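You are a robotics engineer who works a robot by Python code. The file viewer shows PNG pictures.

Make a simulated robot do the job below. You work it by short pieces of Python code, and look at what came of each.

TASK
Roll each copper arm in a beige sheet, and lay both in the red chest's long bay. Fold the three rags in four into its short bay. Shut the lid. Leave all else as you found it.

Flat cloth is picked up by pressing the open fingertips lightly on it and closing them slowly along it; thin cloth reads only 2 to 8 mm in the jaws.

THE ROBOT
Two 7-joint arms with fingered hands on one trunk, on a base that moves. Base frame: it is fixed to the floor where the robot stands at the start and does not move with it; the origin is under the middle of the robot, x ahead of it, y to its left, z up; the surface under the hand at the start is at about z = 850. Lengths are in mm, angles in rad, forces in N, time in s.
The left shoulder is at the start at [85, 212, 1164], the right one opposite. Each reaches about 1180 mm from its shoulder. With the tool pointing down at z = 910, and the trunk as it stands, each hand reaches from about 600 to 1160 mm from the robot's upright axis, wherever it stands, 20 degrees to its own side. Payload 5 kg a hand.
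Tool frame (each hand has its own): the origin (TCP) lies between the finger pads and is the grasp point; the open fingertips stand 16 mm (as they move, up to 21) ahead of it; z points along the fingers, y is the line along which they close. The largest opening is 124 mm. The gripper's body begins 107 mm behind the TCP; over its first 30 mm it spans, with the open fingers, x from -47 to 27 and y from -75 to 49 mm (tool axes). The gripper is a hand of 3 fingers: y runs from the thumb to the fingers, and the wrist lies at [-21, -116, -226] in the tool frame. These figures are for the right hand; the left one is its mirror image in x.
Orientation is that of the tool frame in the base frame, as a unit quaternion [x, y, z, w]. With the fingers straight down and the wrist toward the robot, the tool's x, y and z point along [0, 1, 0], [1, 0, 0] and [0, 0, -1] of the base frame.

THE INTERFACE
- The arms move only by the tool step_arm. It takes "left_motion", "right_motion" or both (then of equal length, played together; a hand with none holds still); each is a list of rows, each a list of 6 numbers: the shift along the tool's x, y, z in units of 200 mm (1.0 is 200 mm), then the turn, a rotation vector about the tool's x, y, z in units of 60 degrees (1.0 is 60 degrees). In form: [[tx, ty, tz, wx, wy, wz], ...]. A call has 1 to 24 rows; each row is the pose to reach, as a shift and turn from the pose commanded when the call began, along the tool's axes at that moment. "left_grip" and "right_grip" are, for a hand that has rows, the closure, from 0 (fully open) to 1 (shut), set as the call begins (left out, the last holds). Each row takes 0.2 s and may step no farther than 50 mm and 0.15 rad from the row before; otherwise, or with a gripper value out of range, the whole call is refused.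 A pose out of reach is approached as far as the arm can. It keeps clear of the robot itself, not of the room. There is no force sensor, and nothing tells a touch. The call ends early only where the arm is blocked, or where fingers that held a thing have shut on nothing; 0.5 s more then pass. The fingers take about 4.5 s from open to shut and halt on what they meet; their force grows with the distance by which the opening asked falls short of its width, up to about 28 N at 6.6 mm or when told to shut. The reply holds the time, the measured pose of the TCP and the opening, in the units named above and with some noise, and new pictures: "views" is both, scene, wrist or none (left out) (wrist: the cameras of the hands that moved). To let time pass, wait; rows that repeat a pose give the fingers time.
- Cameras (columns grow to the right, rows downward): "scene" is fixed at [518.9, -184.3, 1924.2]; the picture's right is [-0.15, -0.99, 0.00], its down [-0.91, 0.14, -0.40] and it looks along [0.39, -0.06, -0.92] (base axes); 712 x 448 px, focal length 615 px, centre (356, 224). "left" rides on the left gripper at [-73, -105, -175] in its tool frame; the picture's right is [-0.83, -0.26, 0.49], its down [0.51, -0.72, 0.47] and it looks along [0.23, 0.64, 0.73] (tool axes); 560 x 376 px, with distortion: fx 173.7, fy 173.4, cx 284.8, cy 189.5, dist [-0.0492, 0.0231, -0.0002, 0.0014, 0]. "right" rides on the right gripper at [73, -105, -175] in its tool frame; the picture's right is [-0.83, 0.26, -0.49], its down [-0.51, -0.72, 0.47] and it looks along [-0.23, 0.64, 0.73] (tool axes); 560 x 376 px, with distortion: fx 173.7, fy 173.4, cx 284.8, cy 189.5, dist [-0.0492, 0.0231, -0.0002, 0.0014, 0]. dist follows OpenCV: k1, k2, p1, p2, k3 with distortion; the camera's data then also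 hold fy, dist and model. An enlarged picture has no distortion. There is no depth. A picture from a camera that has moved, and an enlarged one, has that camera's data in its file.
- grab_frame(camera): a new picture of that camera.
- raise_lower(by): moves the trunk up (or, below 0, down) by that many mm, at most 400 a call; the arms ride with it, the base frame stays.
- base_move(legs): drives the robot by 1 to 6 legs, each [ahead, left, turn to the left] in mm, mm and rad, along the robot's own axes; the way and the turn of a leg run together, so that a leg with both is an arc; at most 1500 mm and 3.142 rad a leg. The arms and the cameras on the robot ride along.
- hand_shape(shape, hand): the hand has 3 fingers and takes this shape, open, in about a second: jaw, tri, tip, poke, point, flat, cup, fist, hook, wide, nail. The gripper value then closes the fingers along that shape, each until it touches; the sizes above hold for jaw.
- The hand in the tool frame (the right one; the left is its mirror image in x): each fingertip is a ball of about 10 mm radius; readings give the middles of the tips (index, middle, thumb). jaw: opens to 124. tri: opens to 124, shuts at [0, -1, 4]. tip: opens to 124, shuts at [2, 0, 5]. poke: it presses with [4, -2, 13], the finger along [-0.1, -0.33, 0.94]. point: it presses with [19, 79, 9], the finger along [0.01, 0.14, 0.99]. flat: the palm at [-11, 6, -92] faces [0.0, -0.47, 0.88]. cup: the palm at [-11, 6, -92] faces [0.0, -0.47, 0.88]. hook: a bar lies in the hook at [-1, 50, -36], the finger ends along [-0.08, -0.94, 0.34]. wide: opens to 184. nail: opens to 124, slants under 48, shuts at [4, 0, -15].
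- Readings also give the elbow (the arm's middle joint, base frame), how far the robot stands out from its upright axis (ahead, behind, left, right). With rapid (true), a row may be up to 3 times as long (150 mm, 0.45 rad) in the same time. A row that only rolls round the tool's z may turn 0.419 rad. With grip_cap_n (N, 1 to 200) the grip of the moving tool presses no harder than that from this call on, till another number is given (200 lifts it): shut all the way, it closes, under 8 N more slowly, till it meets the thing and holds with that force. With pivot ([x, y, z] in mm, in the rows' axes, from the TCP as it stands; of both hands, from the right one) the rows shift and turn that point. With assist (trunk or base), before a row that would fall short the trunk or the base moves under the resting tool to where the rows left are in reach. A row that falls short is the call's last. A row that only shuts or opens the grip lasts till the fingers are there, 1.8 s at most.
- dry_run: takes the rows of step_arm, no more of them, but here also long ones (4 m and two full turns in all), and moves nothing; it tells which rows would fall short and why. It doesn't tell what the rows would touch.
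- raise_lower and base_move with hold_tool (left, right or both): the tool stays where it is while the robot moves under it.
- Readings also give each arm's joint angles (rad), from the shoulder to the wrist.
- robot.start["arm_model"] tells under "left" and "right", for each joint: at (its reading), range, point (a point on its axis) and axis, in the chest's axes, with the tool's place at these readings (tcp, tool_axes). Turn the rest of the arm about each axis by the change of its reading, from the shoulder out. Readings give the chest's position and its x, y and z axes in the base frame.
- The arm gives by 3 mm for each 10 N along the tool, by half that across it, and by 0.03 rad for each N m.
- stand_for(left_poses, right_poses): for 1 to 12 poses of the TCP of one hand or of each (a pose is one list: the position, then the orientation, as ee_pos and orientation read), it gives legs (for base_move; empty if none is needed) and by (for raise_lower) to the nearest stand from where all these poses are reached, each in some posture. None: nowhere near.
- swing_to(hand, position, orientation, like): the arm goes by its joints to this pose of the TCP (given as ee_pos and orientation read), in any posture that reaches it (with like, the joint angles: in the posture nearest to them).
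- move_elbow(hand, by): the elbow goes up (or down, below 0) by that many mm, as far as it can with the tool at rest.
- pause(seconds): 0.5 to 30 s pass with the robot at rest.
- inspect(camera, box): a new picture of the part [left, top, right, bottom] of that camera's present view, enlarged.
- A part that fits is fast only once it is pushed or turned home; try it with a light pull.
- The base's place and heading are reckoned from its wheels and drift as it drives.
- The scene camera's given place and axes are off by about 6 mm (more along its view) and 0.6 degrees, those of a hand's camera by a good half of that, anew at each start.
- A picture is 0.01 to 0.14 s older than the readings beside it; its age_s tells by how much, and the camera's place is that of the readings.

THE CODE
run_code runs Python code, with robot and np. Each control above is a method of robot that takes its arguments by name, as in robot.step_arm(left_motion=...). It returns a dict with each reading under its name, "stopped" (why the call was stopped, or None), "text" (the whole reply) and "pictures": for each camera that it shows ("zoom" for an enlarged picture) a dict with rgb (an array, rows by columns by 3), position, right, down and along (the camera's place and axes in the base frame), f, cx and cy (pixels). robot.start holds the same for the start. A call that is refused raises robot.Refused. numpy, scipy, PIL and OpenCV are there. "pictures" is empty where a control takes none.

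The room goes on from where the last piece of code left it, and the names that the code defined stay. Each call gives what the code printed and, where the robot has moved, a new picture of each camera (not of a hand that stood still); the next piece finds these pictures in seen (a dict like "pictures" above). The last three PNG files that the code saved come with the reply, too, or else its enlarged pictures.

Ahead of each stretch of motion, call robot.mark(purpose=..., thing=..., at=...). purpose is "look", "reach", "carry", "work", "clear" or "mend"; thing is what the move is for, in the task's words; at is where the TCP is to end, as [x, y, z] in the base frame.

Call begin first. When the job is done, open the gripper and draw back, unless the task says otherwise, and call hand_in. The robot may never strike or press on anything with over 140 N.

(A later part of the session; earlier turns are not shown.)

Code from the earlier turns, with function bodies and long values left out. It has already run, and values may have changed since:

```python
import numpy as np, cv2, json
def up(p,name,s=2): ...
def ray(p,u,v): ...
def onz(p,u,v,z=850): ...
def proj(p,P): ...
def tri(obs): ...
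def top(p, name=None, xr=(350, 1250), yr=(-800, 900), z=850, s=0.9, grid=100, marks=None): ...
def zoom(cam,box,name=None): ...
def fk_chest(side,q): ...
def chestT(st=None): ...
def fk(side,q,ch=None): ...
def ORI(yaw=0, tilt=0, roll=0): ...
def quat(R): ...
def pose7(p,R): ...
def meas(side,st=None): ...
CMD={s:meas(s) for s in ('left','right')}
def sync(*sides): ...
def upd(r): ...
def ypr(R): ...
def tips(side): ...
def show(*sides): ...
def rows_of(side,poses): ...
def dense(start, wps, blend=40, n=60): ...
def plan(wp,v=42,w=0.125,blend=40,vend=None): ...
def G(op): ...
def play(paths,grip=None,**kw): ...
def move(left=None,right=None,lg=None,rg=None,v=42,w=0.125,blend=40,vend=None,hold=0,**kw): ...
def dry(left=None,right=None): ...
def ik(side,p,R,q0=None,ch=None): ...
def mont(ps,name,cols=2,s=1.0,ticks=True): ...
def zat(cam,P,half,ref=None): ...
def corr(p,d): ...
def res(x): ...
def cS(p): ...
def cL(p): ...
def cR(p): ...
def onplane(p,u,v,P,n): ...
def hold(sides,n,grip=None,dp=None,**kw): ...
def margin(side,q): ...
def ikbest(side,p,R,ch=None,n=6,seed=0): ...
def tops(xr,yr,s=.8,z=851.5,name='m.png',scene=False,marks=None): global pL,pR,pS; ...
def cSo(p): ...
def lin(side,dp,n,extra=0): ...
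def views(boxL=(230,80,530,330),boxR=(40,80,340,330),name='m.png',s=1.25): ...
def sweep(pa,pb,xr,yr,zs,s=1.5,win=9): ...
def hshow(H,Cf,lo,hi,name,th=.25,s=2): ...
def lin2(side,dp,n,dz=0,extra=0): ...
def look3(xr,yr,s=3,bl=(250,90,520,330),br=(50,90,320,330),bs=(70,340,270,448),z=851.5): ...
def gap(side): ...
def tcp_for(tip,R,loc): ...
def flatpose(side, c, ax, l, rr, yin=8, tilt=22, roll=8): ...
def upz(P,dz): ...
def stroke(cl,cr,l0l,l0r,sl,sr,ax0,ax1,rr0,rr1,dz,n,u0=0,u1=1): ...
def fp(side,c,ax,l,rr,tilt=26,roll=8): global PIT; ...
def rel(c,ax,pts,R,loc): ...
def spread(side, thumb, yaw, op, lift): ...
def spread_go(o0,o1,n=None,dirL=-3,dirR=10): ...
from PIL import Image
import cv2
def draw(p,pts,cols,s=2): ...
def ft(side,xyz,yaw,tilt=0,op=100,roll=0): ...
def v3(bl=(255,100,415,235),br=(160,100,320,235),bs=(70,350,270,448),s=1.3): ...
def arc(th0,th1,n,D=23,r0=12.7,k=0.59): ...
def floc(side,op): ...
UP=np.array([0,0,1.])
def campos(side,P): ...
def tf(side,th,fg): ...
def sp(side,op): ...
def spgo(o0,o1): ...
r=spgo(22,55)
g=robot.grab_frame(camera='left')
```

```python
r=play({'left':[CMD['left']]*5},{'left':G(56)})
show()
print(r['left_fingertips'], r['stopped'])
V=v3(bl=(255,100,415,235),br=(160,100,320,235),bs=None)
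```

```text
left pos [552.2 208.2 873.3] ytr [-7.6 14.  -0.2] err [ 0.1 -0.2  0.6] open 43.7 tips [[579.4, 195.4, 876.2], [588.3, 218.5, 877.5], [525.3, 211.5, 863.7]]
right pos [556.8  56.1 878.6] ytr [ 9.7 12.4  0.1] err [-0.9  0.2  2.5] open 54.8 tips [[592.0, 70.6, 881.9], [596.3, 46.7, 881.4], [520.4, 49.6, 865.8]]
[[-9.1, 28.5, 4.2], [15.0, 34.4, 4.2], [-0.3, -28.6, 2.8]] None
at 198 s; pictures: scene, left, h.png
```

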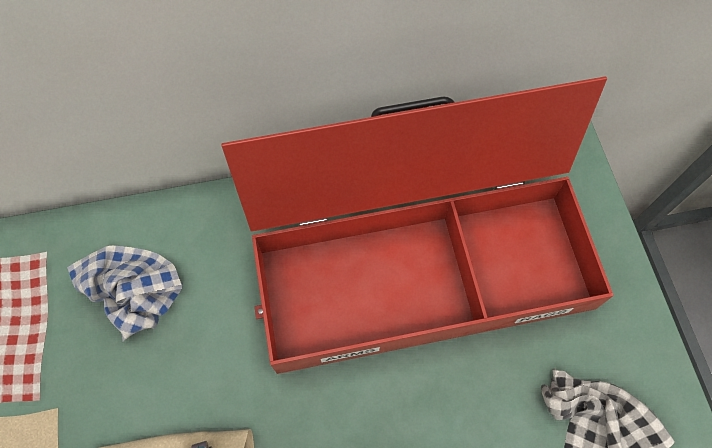

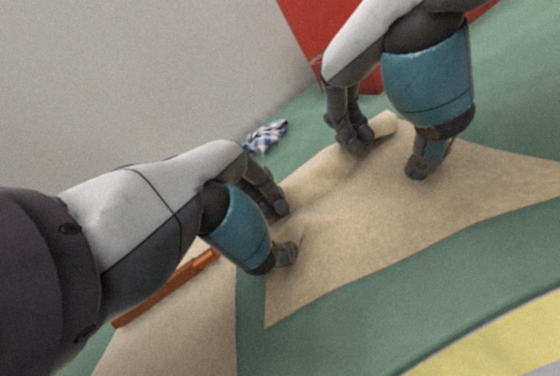

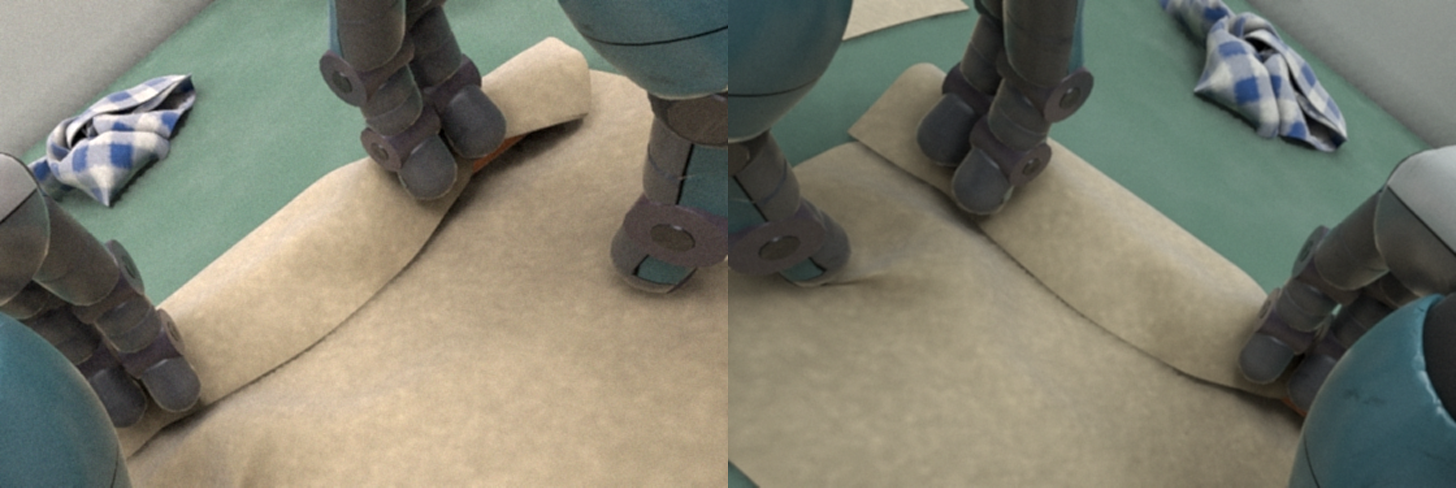

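```python
d=dry([CMD['left']],[CMD['right']])
def spgo(o0,o1,rate=2.6):
    n=int(np.ceil(abs(o1-o0)/rate))
    ops=[min(o1,o0+rate*i) for i in range(1,n+1)]
    return play({'left':[sp('left',o) for o in ops],'right':[sp('right',o) for o in ops]},{'left':G(o1),'right':G(o1)})
for o0,o1 in [(55,65),(65,75),(75,85)]:
    r=spgo(o0,o1)
    show()
V=v3(bl=(255,100,415,235),br=(160,100,320,235),bs=(70,350,270,448))
```

```text
every row is in reach
left fingertips at the last pose, as now bent (base frame): [[580.0, 195.0, 876.0], [588.0, 218.0, 877.0], [527.0, 211.0, 863.0]]
right fingertips at the last pose, as now bent (base frame): [[592.0, 70.0, 880.0], [596.0, 48.0, 880.0], [520.0, 50.0, 865.0]]
left pos [558.2 207.3 875.8] ytr [-7.  12.  -0.2] err [ 0.8 -0.9  3.1] open 66.4 tips [[599.2, 192.8, 879.9], [602.0, 217.6, 880.8], [515.8, 213.0, 862.2]]
right pos [561.3  56.4 878.5] ytr [ 9.1 11.1  0.3] err [-1.6 -0.   2.3] open 68.6 tips [[601.1, 71.3, 881.7], [606.9, 46.8, 881.7], [517.7, 49.3, 866.3]]
left pos [562.9 207.5 873.1] ytr [-6.4 10.7 -0.2] err [ 0.3 -0.5  0.4] open 57.8 tips [[596.5, 194.7, 875.6], [607.9, 217.8, 877.4], [531.1, 210.1, 865.5]]
right pos [567.3  57.2 877.9] ytr [8.7 9.9 0.2] err [-0.8  0.3  1.7] open 77.2 tips [[611.9, 73.9, 880.9], [617.0, 48.6, 880.7], [519.5, 49.0, 865.2]]
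left pos [567.8 206.5 875.2] ytr [-5.8  9.7 -0.2] err [ 0.  -1.4  2.5] open 87.8 tips [[618.0, 191.9, 878.6], [621.4, 217.4, 879.5], [512.8, 211.1, 861.3]]
right pos [572.4  58.1 877.4] ytr [8.6 8.8 0.1] err [-0.8  0.7  1.2] open 88.3 tips [[622.6, 74.4, 880.5], [626.9, 50.8, 880.6], [520.1, 50.6, 864.9]]
at 203 s; pictures: scene, right, left, h.png, s.png
```

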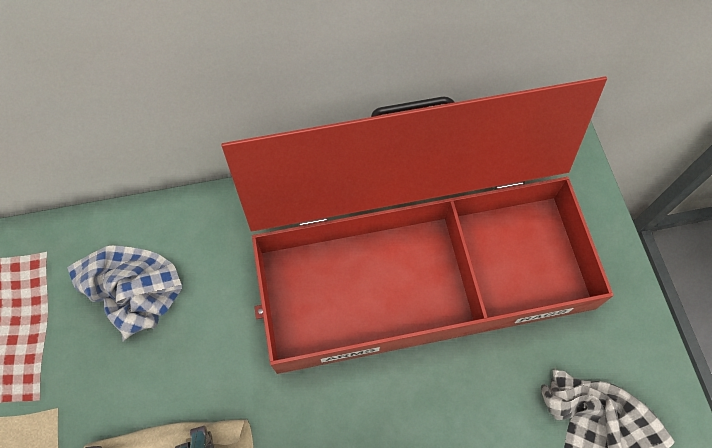

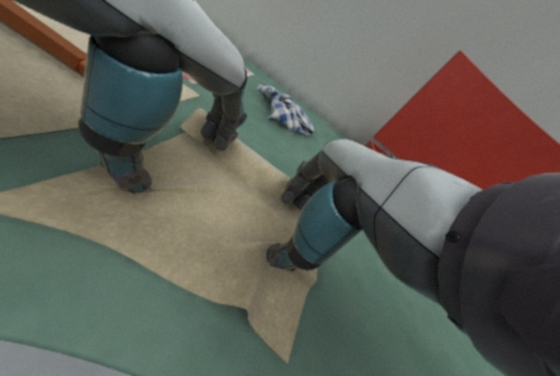

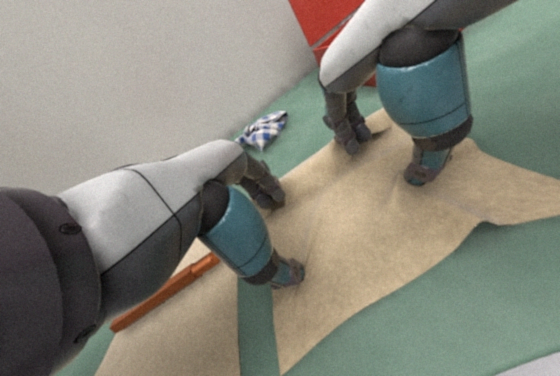

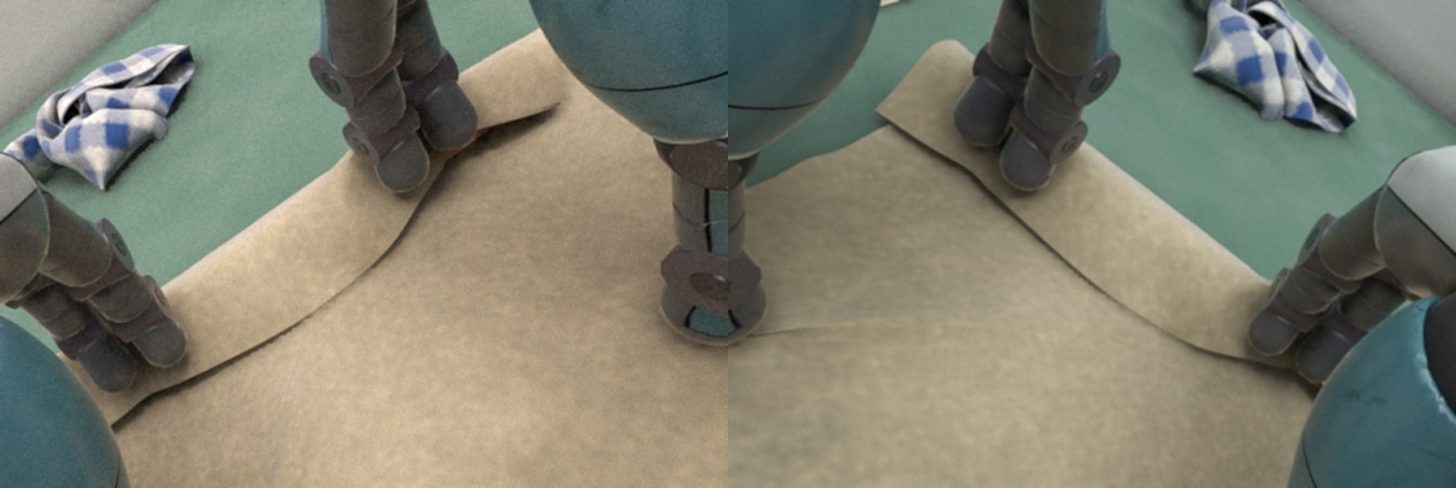

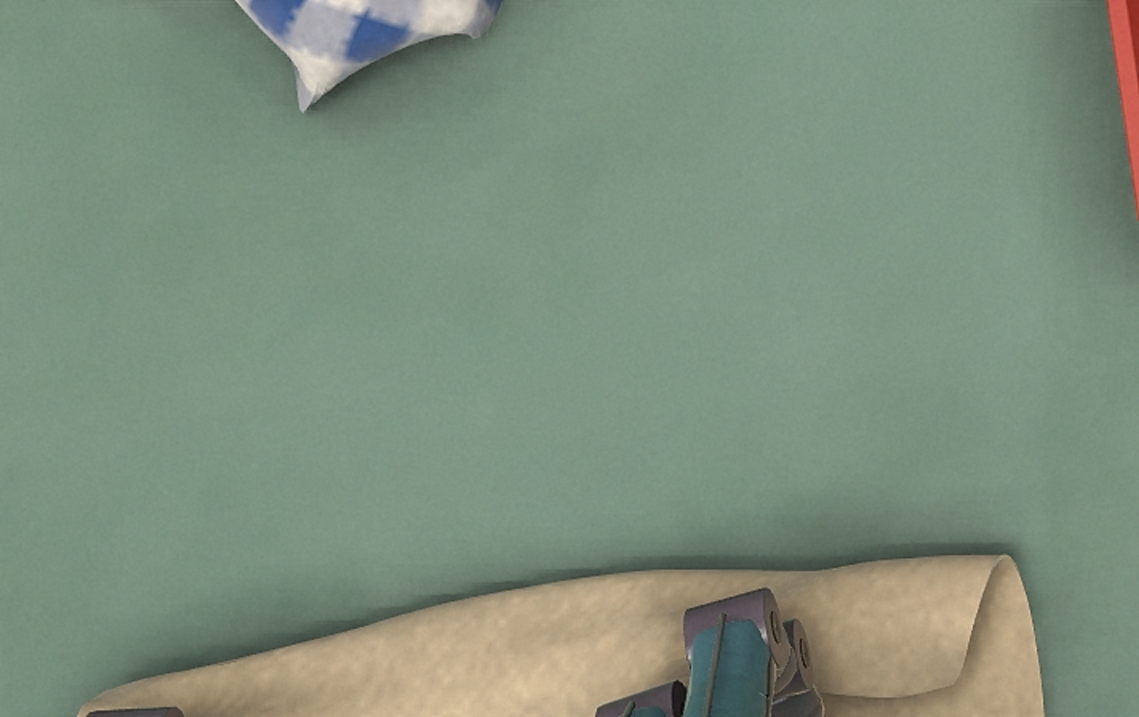

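```python
tops((440,720),(-40,280),s=2.0,z=851.5)
top(V[2],'t.png',xr=(620,720),yr=(-60,300),z=862,s=3.5,grid=20)
```

```text
at 204 s; pictures: m.png, t.png
```

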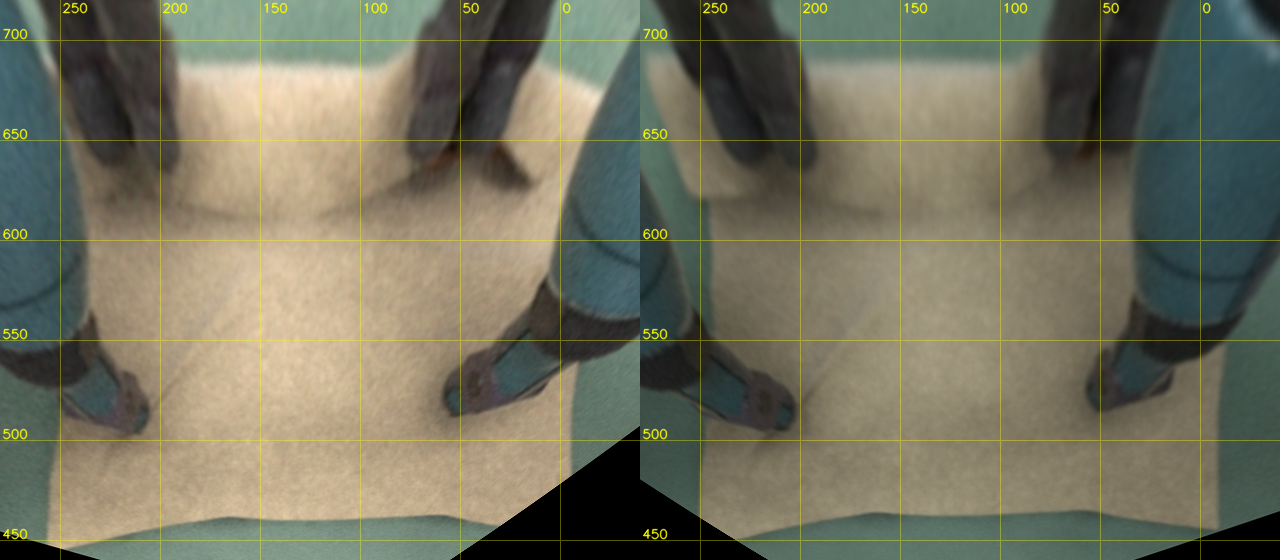

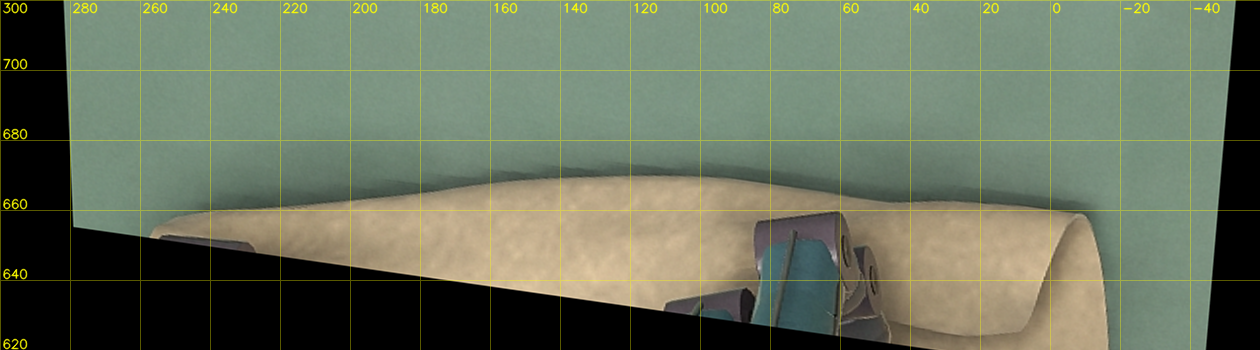

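```python
pL0,RL0=CMD['left']; pR0,RR0=CMD['right']
c=np.array([640.5,128,866.3]); ax=np.radians(0.8); fw=np.array([np.cos(ax),np.sin(ax),0])
g0=ft('right',c+fw*43+UP*1.5+np.array([0,-3.5,0]),0.8,0.5,64)
Rr=[(pR0+np.array([-5,0,18]),RR0),(pR0+np.array([5,8,42]),RR0),upz(g0,45),g0]
L=[(pL0+np.array([-5,0,18]),RL0),(pL0+np.array([0,30,50]),RL0),(np.array([600,320,945.]),ORI(-18,5)),(np.array([610,350,950.]),ORI(-25,5))]
robot.mark(purpose='reach',thing='copper arm in beige sheet',at=list(g0[0]))
r=move(L,Rr,rg=G(64),v=22,blend=15,vend=8)
show()
def v3(bl=(255,100,415,235),br=(160,100,320,235),bs=(70,350,270,448),s=1.3):
    a=zoom('left',bl); b=zoom('right',br)
    ia=cv2.resize(a['rgb'],None,fx=s,fy=s,interpolation=cv2.INTER_CUBIC); ib=cv2.resize(b['rgb'],None,fx=s,fy=s,interpolation=cv2.INTER_CUBIC)
    Image.fromarray(np.concatenate([ia,ib],1)).save('h.png')
    if bs:
        c=zoom('scene',bs); Image.fromarray(cv2.resize(c['rgb'],None,fx=1.6,fy=1.6,interpolation=cv2.INTER_CUBIC)).save('s.png')
        return cL(a),cR(b),cSo(c)
    return cL(a),cR(b)
V=v3(bl=(280,130,460,290),br=(190,120,370,260),bs=None)
```

```text
left pos [611.1 349.9 950. ] ytr [-25.3   5.1  -0.1] err [ 1.1 -0.1  0. ] open 85.3 tips [[654.2, 319.3, 950.1], [665.7, 341.7, 951.0], [563.8, 372.3, 941.8]]
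right pos [641.4 128.9 873. ] ytr [1.1 0.2 0.2] err [-0.   0.9  1.1] open 62.6 tips [[682.8, 137.4, 868.2], [683.8, 113.4, 868.5], [599.6, 127.8, 870.4]]
at 206 s; pictures: scene, right, left, h.png
```

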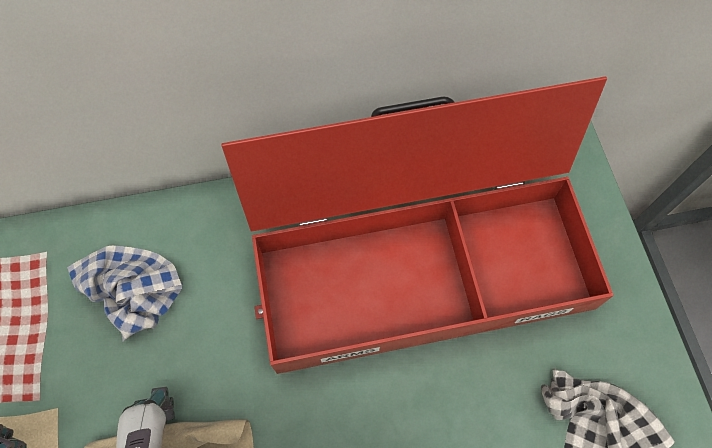

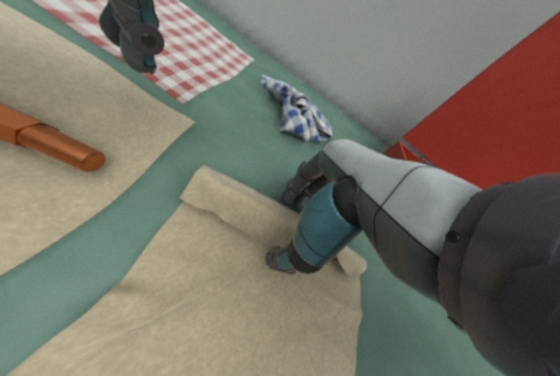

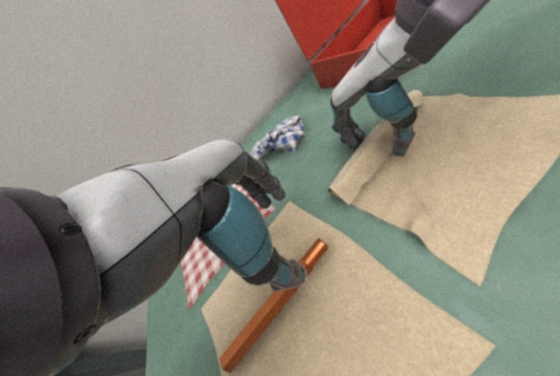

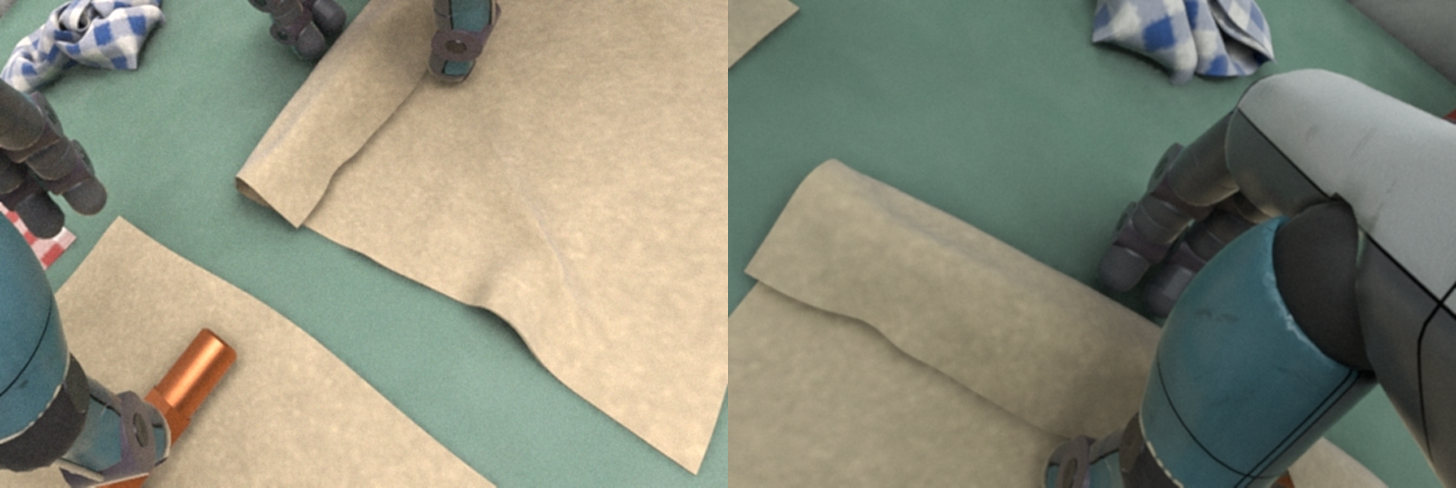

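```python
V=v3(bl=(320,100,430,210),br=(230,190,330,290),bs=(70,370,270,448))
top(cR(robot.grab_frame(camera='right')['pictures']['right']),'t.png',xr=(560,700),yr=(-20,280),z=853,s=3.5,grid=20)
```

```text
at 206 s; pictures: h.png, s.png, t.png
```

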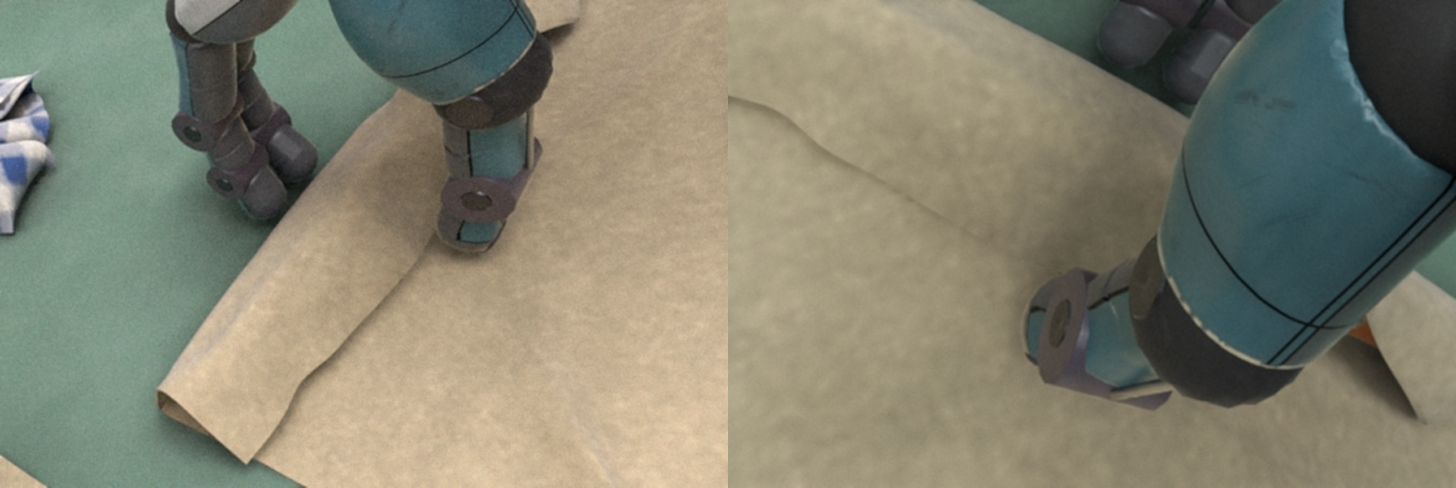

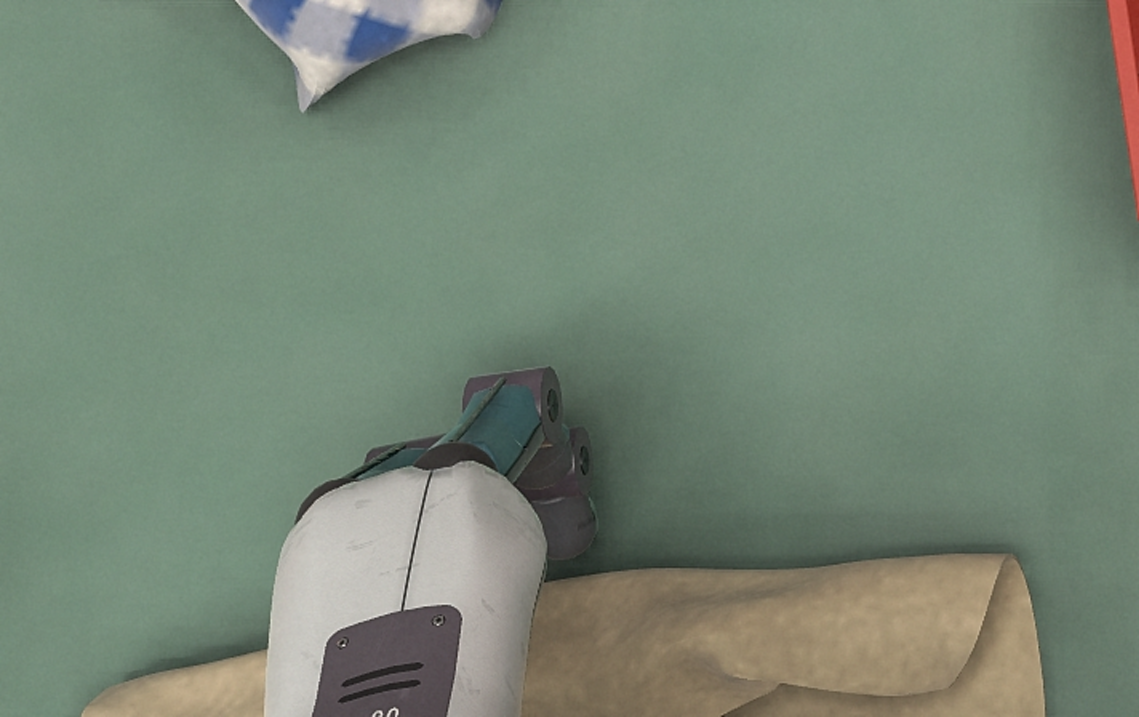

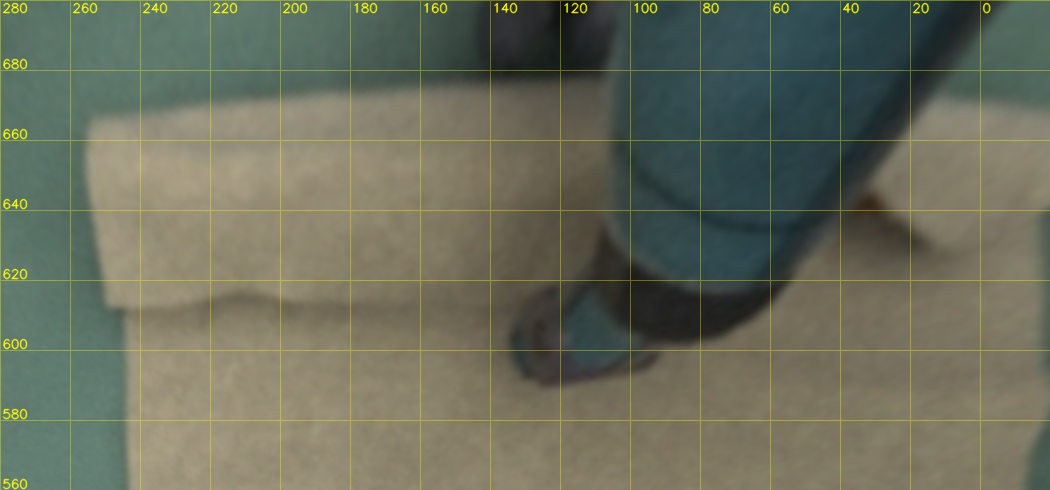

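```python
robot.mark(purpose='work',thing='tuck beige sheet under copper arm',at=[640,128,871])
g1=ft('right',c+fw*42+UP*1.2+np.array([0,-3.5,0]),0.8,2.3,63)
r=play({'right':[g1]},{})
g2=ft('right',c+fw*25+UP*1.2+np.array([0,-3.5,0]),0.8,3.0,30)
r=play({'right':[g1,g1,g2,g2,g2,g2,g2]},{'right':G(30)})
show('right')
V=v3(bl=(320,100,430,210),br=(170,150,330,290),bs=None)
```

```text
right pos [640.9 128.7 873.3] ytr [1.2 3.3 0.2] err [0.7 0.7 2.6] open 26.5 tips [[663.8, 137.3, 869.6], [664.9, 113.3, 869.4], [616.3, 128.0, 867.8]]
at 209 s; pictures: scene, right, h.png
```

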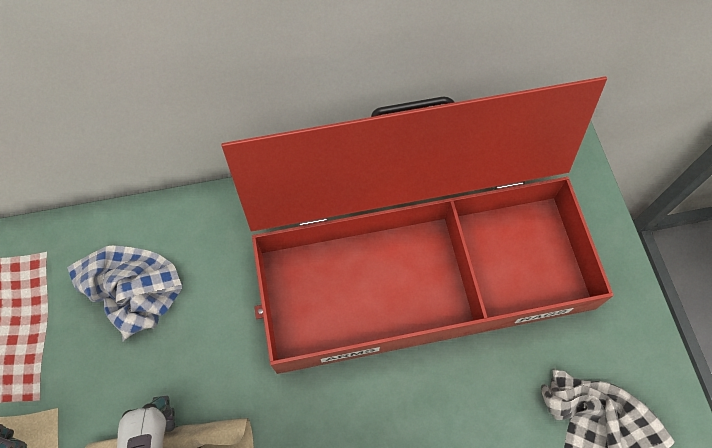

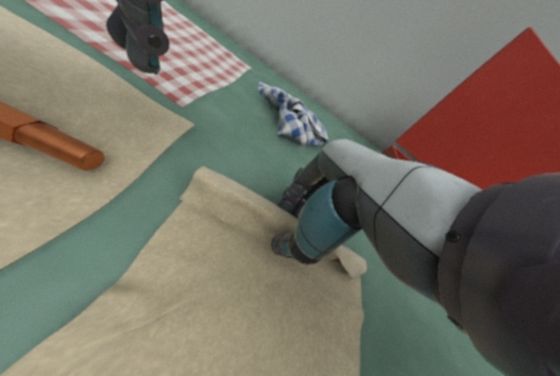

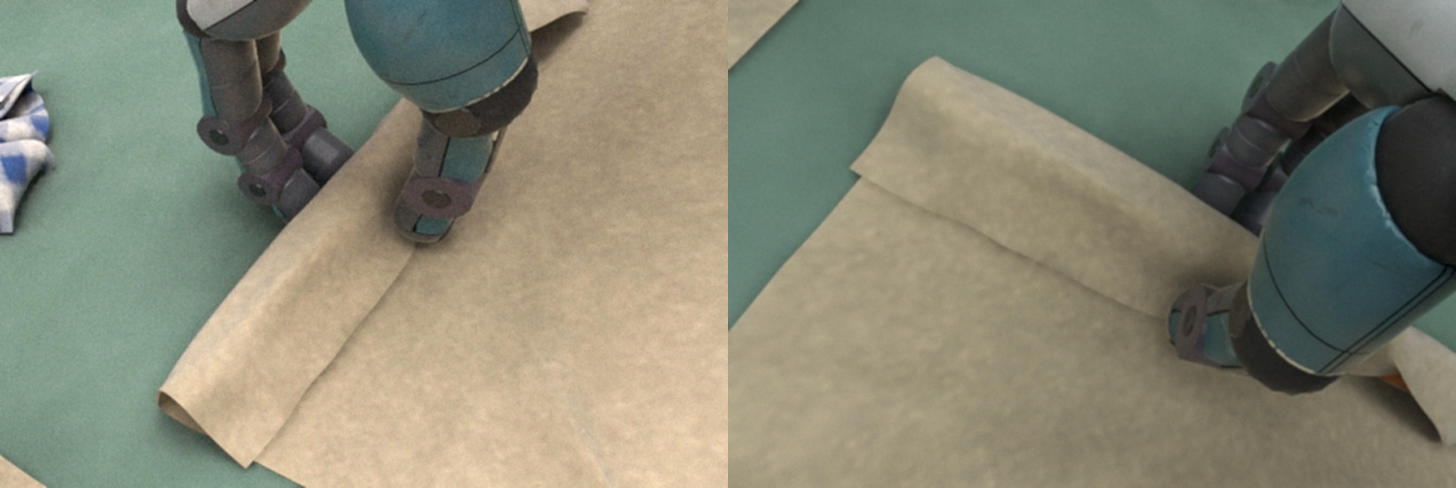

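```python
robot.mark(purpose='work',thing='tuck beige sheet under copper arm',at=[640,128,890])
p0=np.array([640.3,128,868.0]); R0=ORI(0.8,-1.5)
r=play({'right':[(p0,R0)]*2},{})
r=play({'right':[(p0,R0)]*5},{'right':G(17)})
show('right')
r=play({'right':[(p0+UP*dz,R0) for dz in (3,7,12,17,22)]},{})
show('right')
V=v3(bl=(320,100,430,210),br=(170,150,330,290),bs=None)
```

```text
right pos [640.7 128.5 870.4] ytr [ 0.3 -0.   0.1] err [0.4 0.5 2.4] open 21.3 tips [[660.0, 138.2, 864.9], [661.8, 113.0, 864.5], [617.2, 127.8, 867.1]]
right pos [639.7 128.5 891.1] ytr [ 0.3 -0.2  0.1] err [-0.6  0.5  1.1] open 11.9 tips [[652.3, 137.1, 886.5], [655.5, 112.9, 887.0], [626.5, 128.1, 888.7]]
at 214 s; pictures: scene, right, h.png
```

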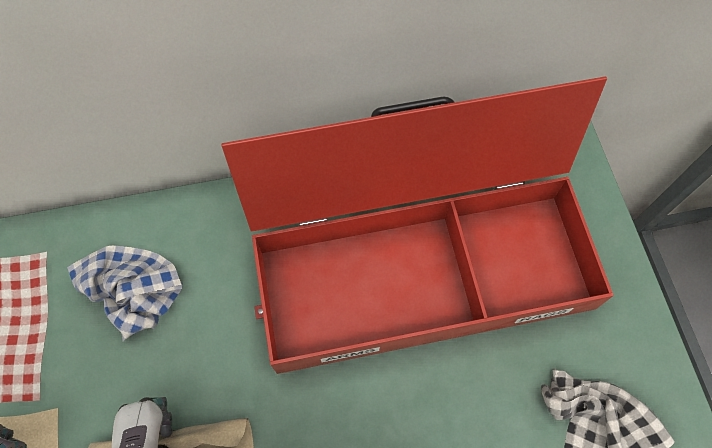

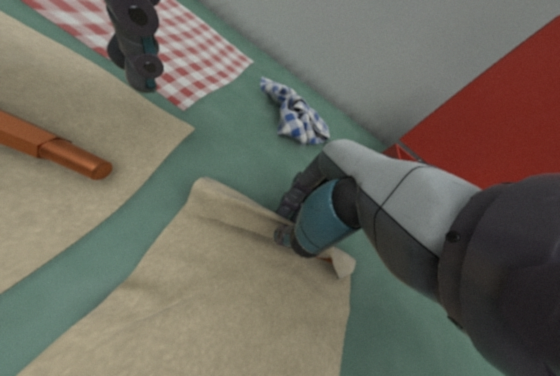

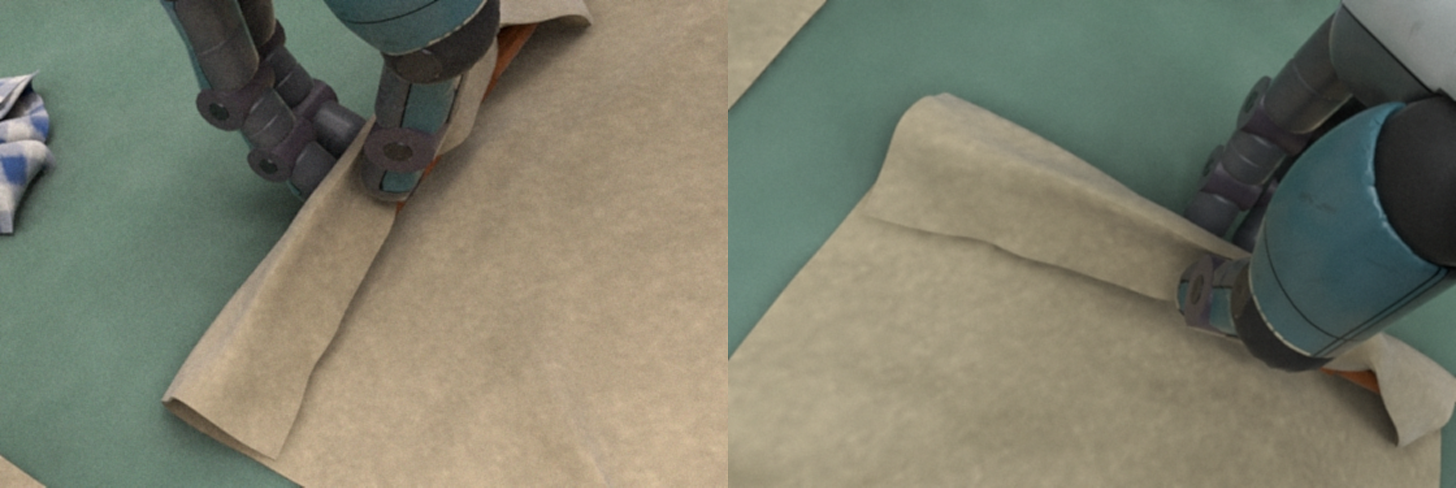

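```python
V=v3(bl=(380,80,440,140),br=(310,235,370,285),bs=(120,390,270,448))
```

```text
at 214 s; pictures: h.png, s.png
```

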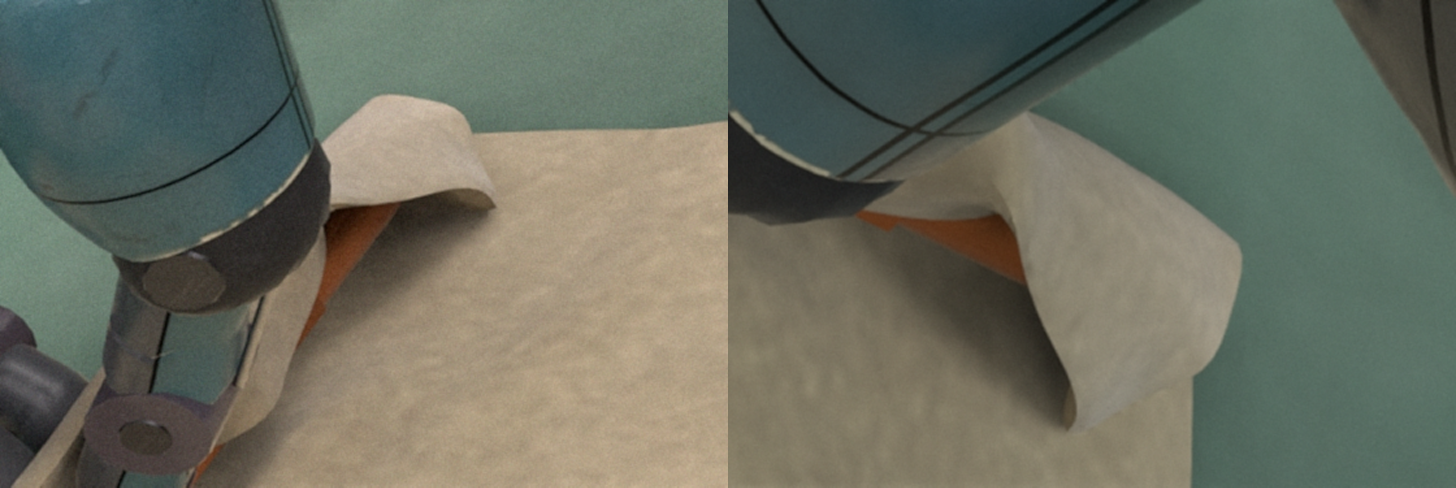

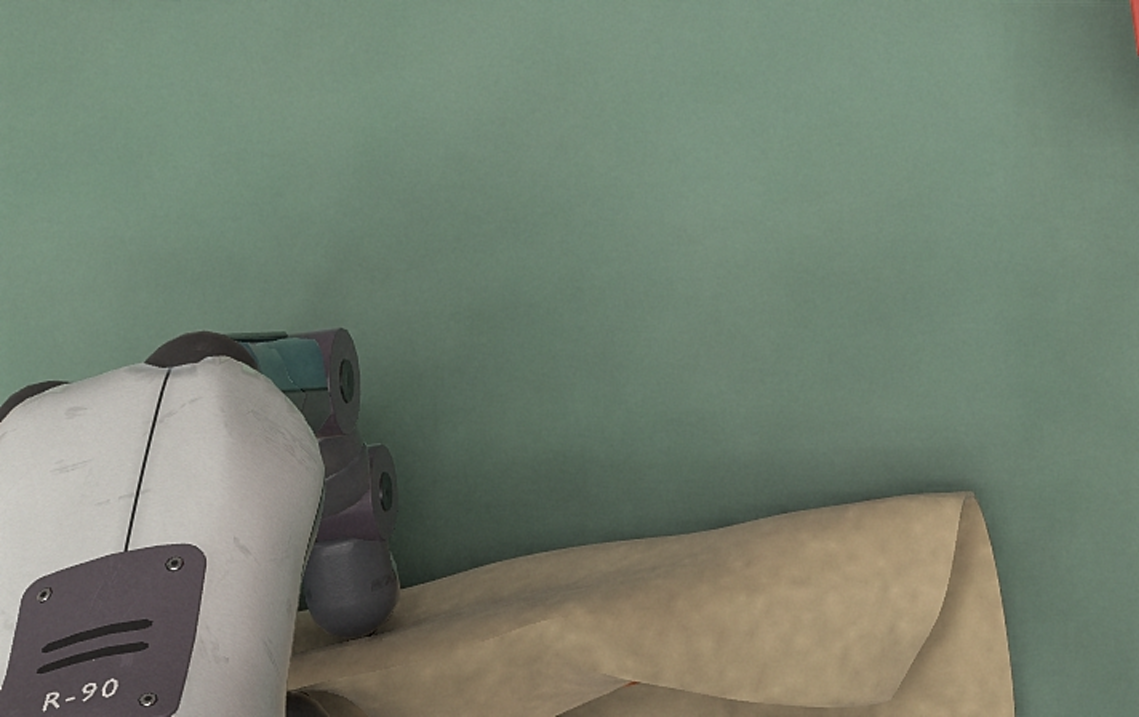

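```python
def chuck(c,T,F,tilt,dz=-1.5,yaw=0.8):
    M=(np.array(T)+np.array(F))/2; t=np.radians(tilt)
    q=M-3.5*np.array([np.sin(t),-np.cos(t)])
    return (c+fw*q[0]+UP*(q[1]+dz),ORI(yaw,tilt))
c=np.array([640.3,128,866.3])
S=[((-13.8,22.4),(13.7,20.4),0),((-22.3,19.4),(4.75,24.6),15),((-29.75,14.3),(-4.95,26.3),30),((-34.3,10),(-11.6,25.4),37),((-36.4,7.3),(-14.1,23.5),39)]
W=[chuck(c,*s,dz=d) for s,d in zip(S,(-1.5,-2,-2.5,-2,-1.5))]
print(np.round([w[0] for w in W],1))
d=dry(None,W)
```

```text
[[640.3 128.  889.7]
 [630.6 127.9 889.7]
 [621.2 127.7 887.1]
 [615.2 127.7 884.8]
 [612.9 127.6 882.9]]
every row is in reach
right fingertips at the last pose, as now bent (base frame): [[625.0, 136.0, 888.0], [627.0, 113.0, 890.0], [603.0, 128.0, 873.0]]
at 214 s; pictures: scene
```

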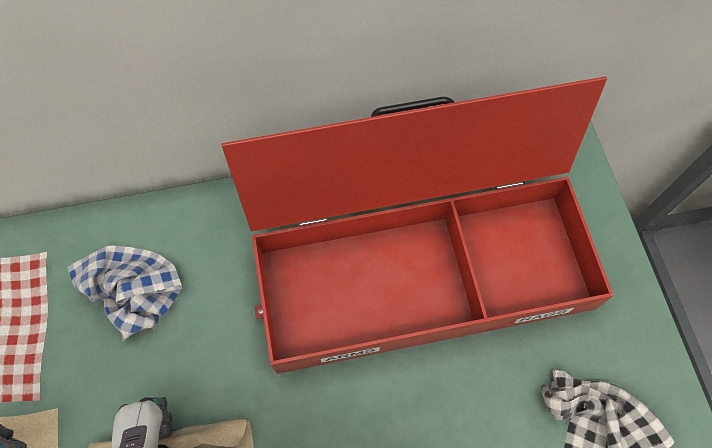

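```python
robot.mark(purpose='work',thing='roll copper arm in beige sheet',at=list(W[-1][0]))
r=move(None,W,v=5,w=0.08,blend=2)
show('right')
V=v3(bl=(310,100,440,230),br=(150,130,330,290),bs=None)
```

```text
right pos [612.3 128.1 883.6] ytr [ 1.  38.8  0.3] err [-0.6  0.5  0.7] open 17.0 tips [[630.0, 137.3, 890.4], [630.8, 114.1, 891.3], [599.9, 127.4, 868.7]]
at 216 s; pictures: scene, right, h.png
```

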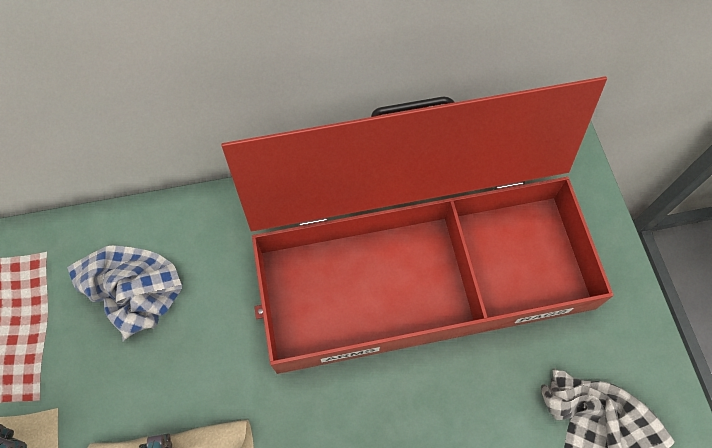

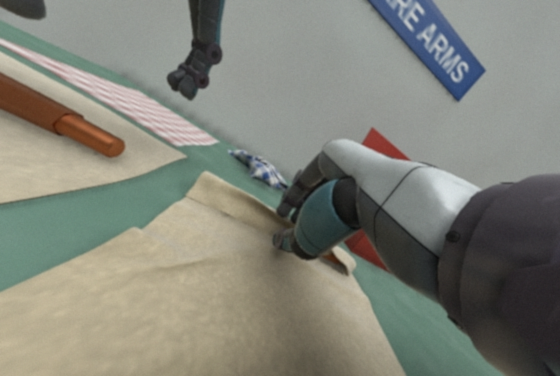

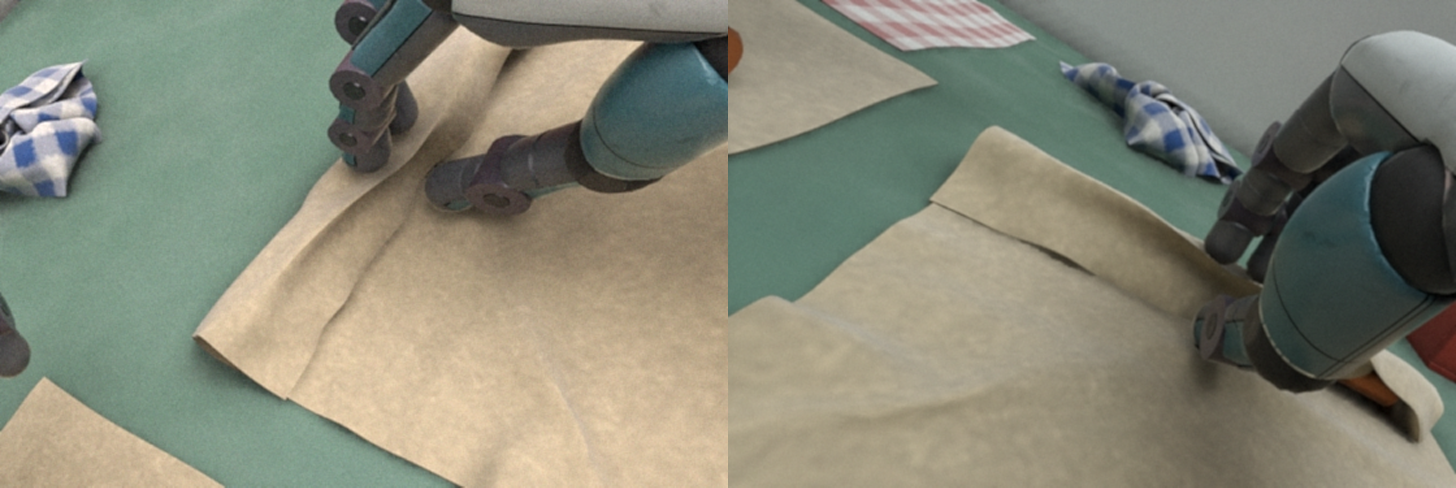

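```python
zs=cSo(zoom('scene',(70,370,270,448)))
top(zs,'t.png',xr=(610,690),yr=(-40,280),z=866,s=4,grid=20)
zl=cL(zoom('left',(310,70,470,230)))
top(zl,'t2.png',xr=(540,690),yr=(-40,280),z=853,s=4,grid=20)
zr=cR(zoom('right',(300,220,380,290)))
Image.fromarray(zr['rgb']).save('t3.png')
```

```text
at 216 s; pictures: t.png, t2.png, t3.png
```

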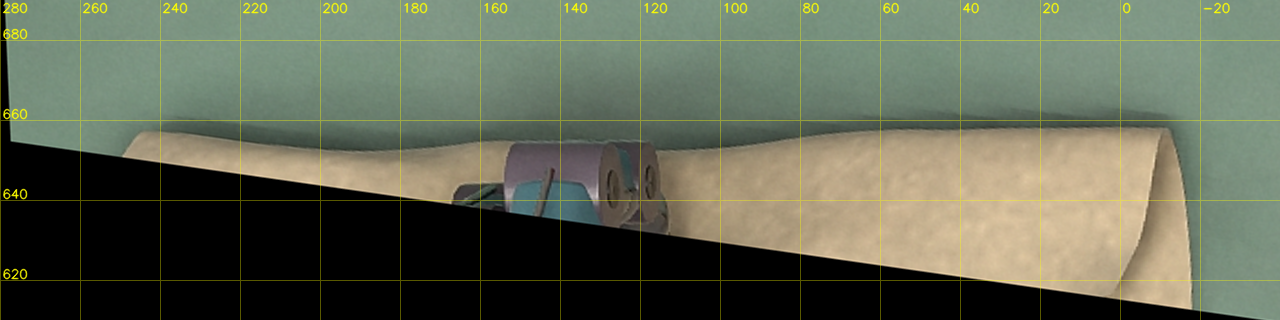

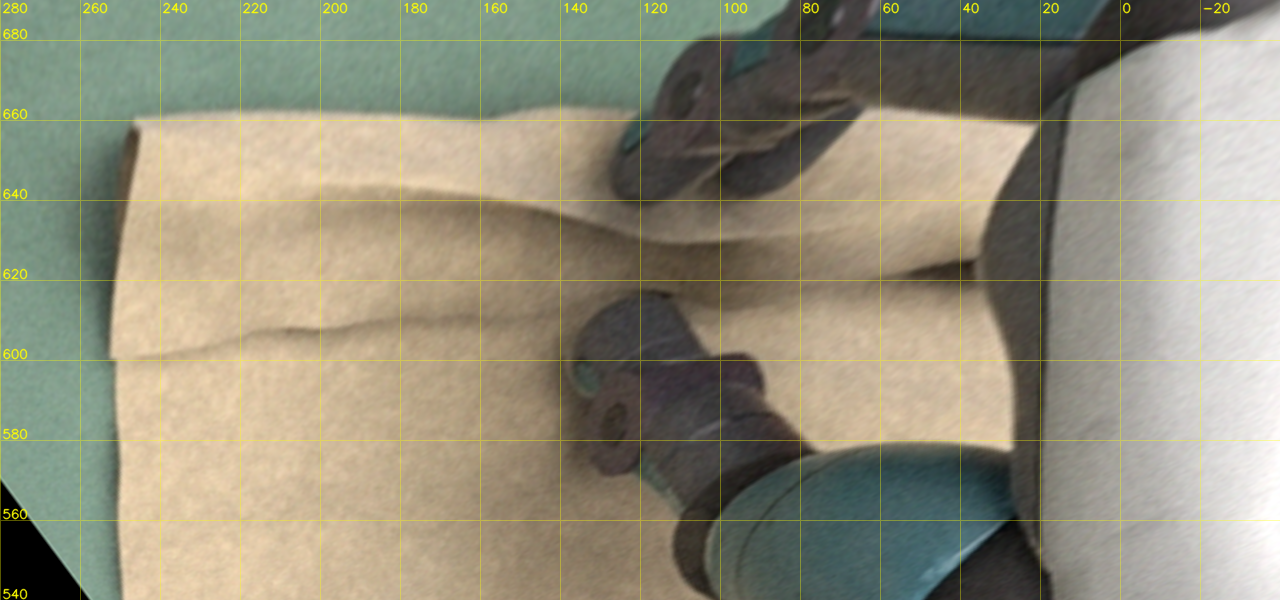

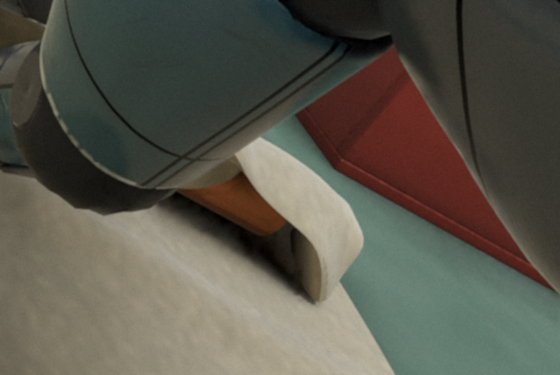

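```python
def barx(p,u,v,r=10.5,zc=863.3,sgn=1):
    o=np.array(p['position']); P=onz(p,u,v,zc); d=P-o
    ang=np.arctan2(d[0],-d[2])
    return P[0]+sgn*r/np.cos(ang), P[1]
print(barx(zr,200,205),barx(zr,235,223),barx(zr,262,235))
print(onz(zr,315,303,852),onz(zr,292,230,860))
```

```text
(np.float64(641.2016406848504), np.float64(50.80261677069055)) (np.float64(642.0671046889677), np.float64(38.52355894100617)) (np.float64(643.8897550706104), np.float64(28.33857747607297))
[621.236  -1.304 852.   ] [639.208   4.58  860.   ]
at 216 s; pictures: none, as the robot has not moved
```

```python
c=np.array([640.8,125,866.3]); 
def fpos(c,x,z_,tilt,op,yaw=0.8,side='right'):
    f=np.array([np.cos(np.radians(yaw)),np.sin(np.radians(yaw)),0])
    return ft(side,c+f*x+UP*z_,yaw,tilt,op)
W=[fpos(c,-9,29,32,22),fpos(c,-4,29,14,36),fpos(c,-3,26,12,36)]
robot.mark(purpose='work',thing='roll copper arm in beige sheet',at=list(fpos(c,-30,18,12,36)[0]))
r=move(None,W,rg=G(36),v=8,w=0.12,blend=2)
r=play({'right':[fpos(c,-3,24,12,36),fpos(c,-3,22.3,12,36)]},{})
show('right')
A=[(-9.7,22.7),(-16.5,22.1),(-23.3,20.2),(-29.5,17.3)]
r=move(None,[fpos(c,x,z_,12,36) for x,z_ in A],v=4.5,blend=2)
show('right')
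V=v3(bl=(310,100,440,230),br=(150,130,330,290),bs=None)
zs=cSo(zoom('scene',(70,370,270,448)))
top(zs,'t.png',xr=(600,690),yr=(-40,280),z=866,s=4,grid=20)
```

```text
right pos [608.5 128.3 889.8] ytr [ 1.  12.   0.1] err [-0.9  0.6  1.9] open 37.0 tips [[636.6, 137.3, 889.8], [637.0, 115.2, 891.3], [581.3, 127.8, 880.9]]
right pos [581.9 127.9 884.2] ytr [ 1.  12.   0.2] err [-1.   0.6  1.3] open 35.1 tips [[609.8, 138.7, 884.1], [610.0, 113.6, 884.3], [554.7, 127.4, 875.3]]
at 221 s; pictures: scene, right, h.png, t.png
```

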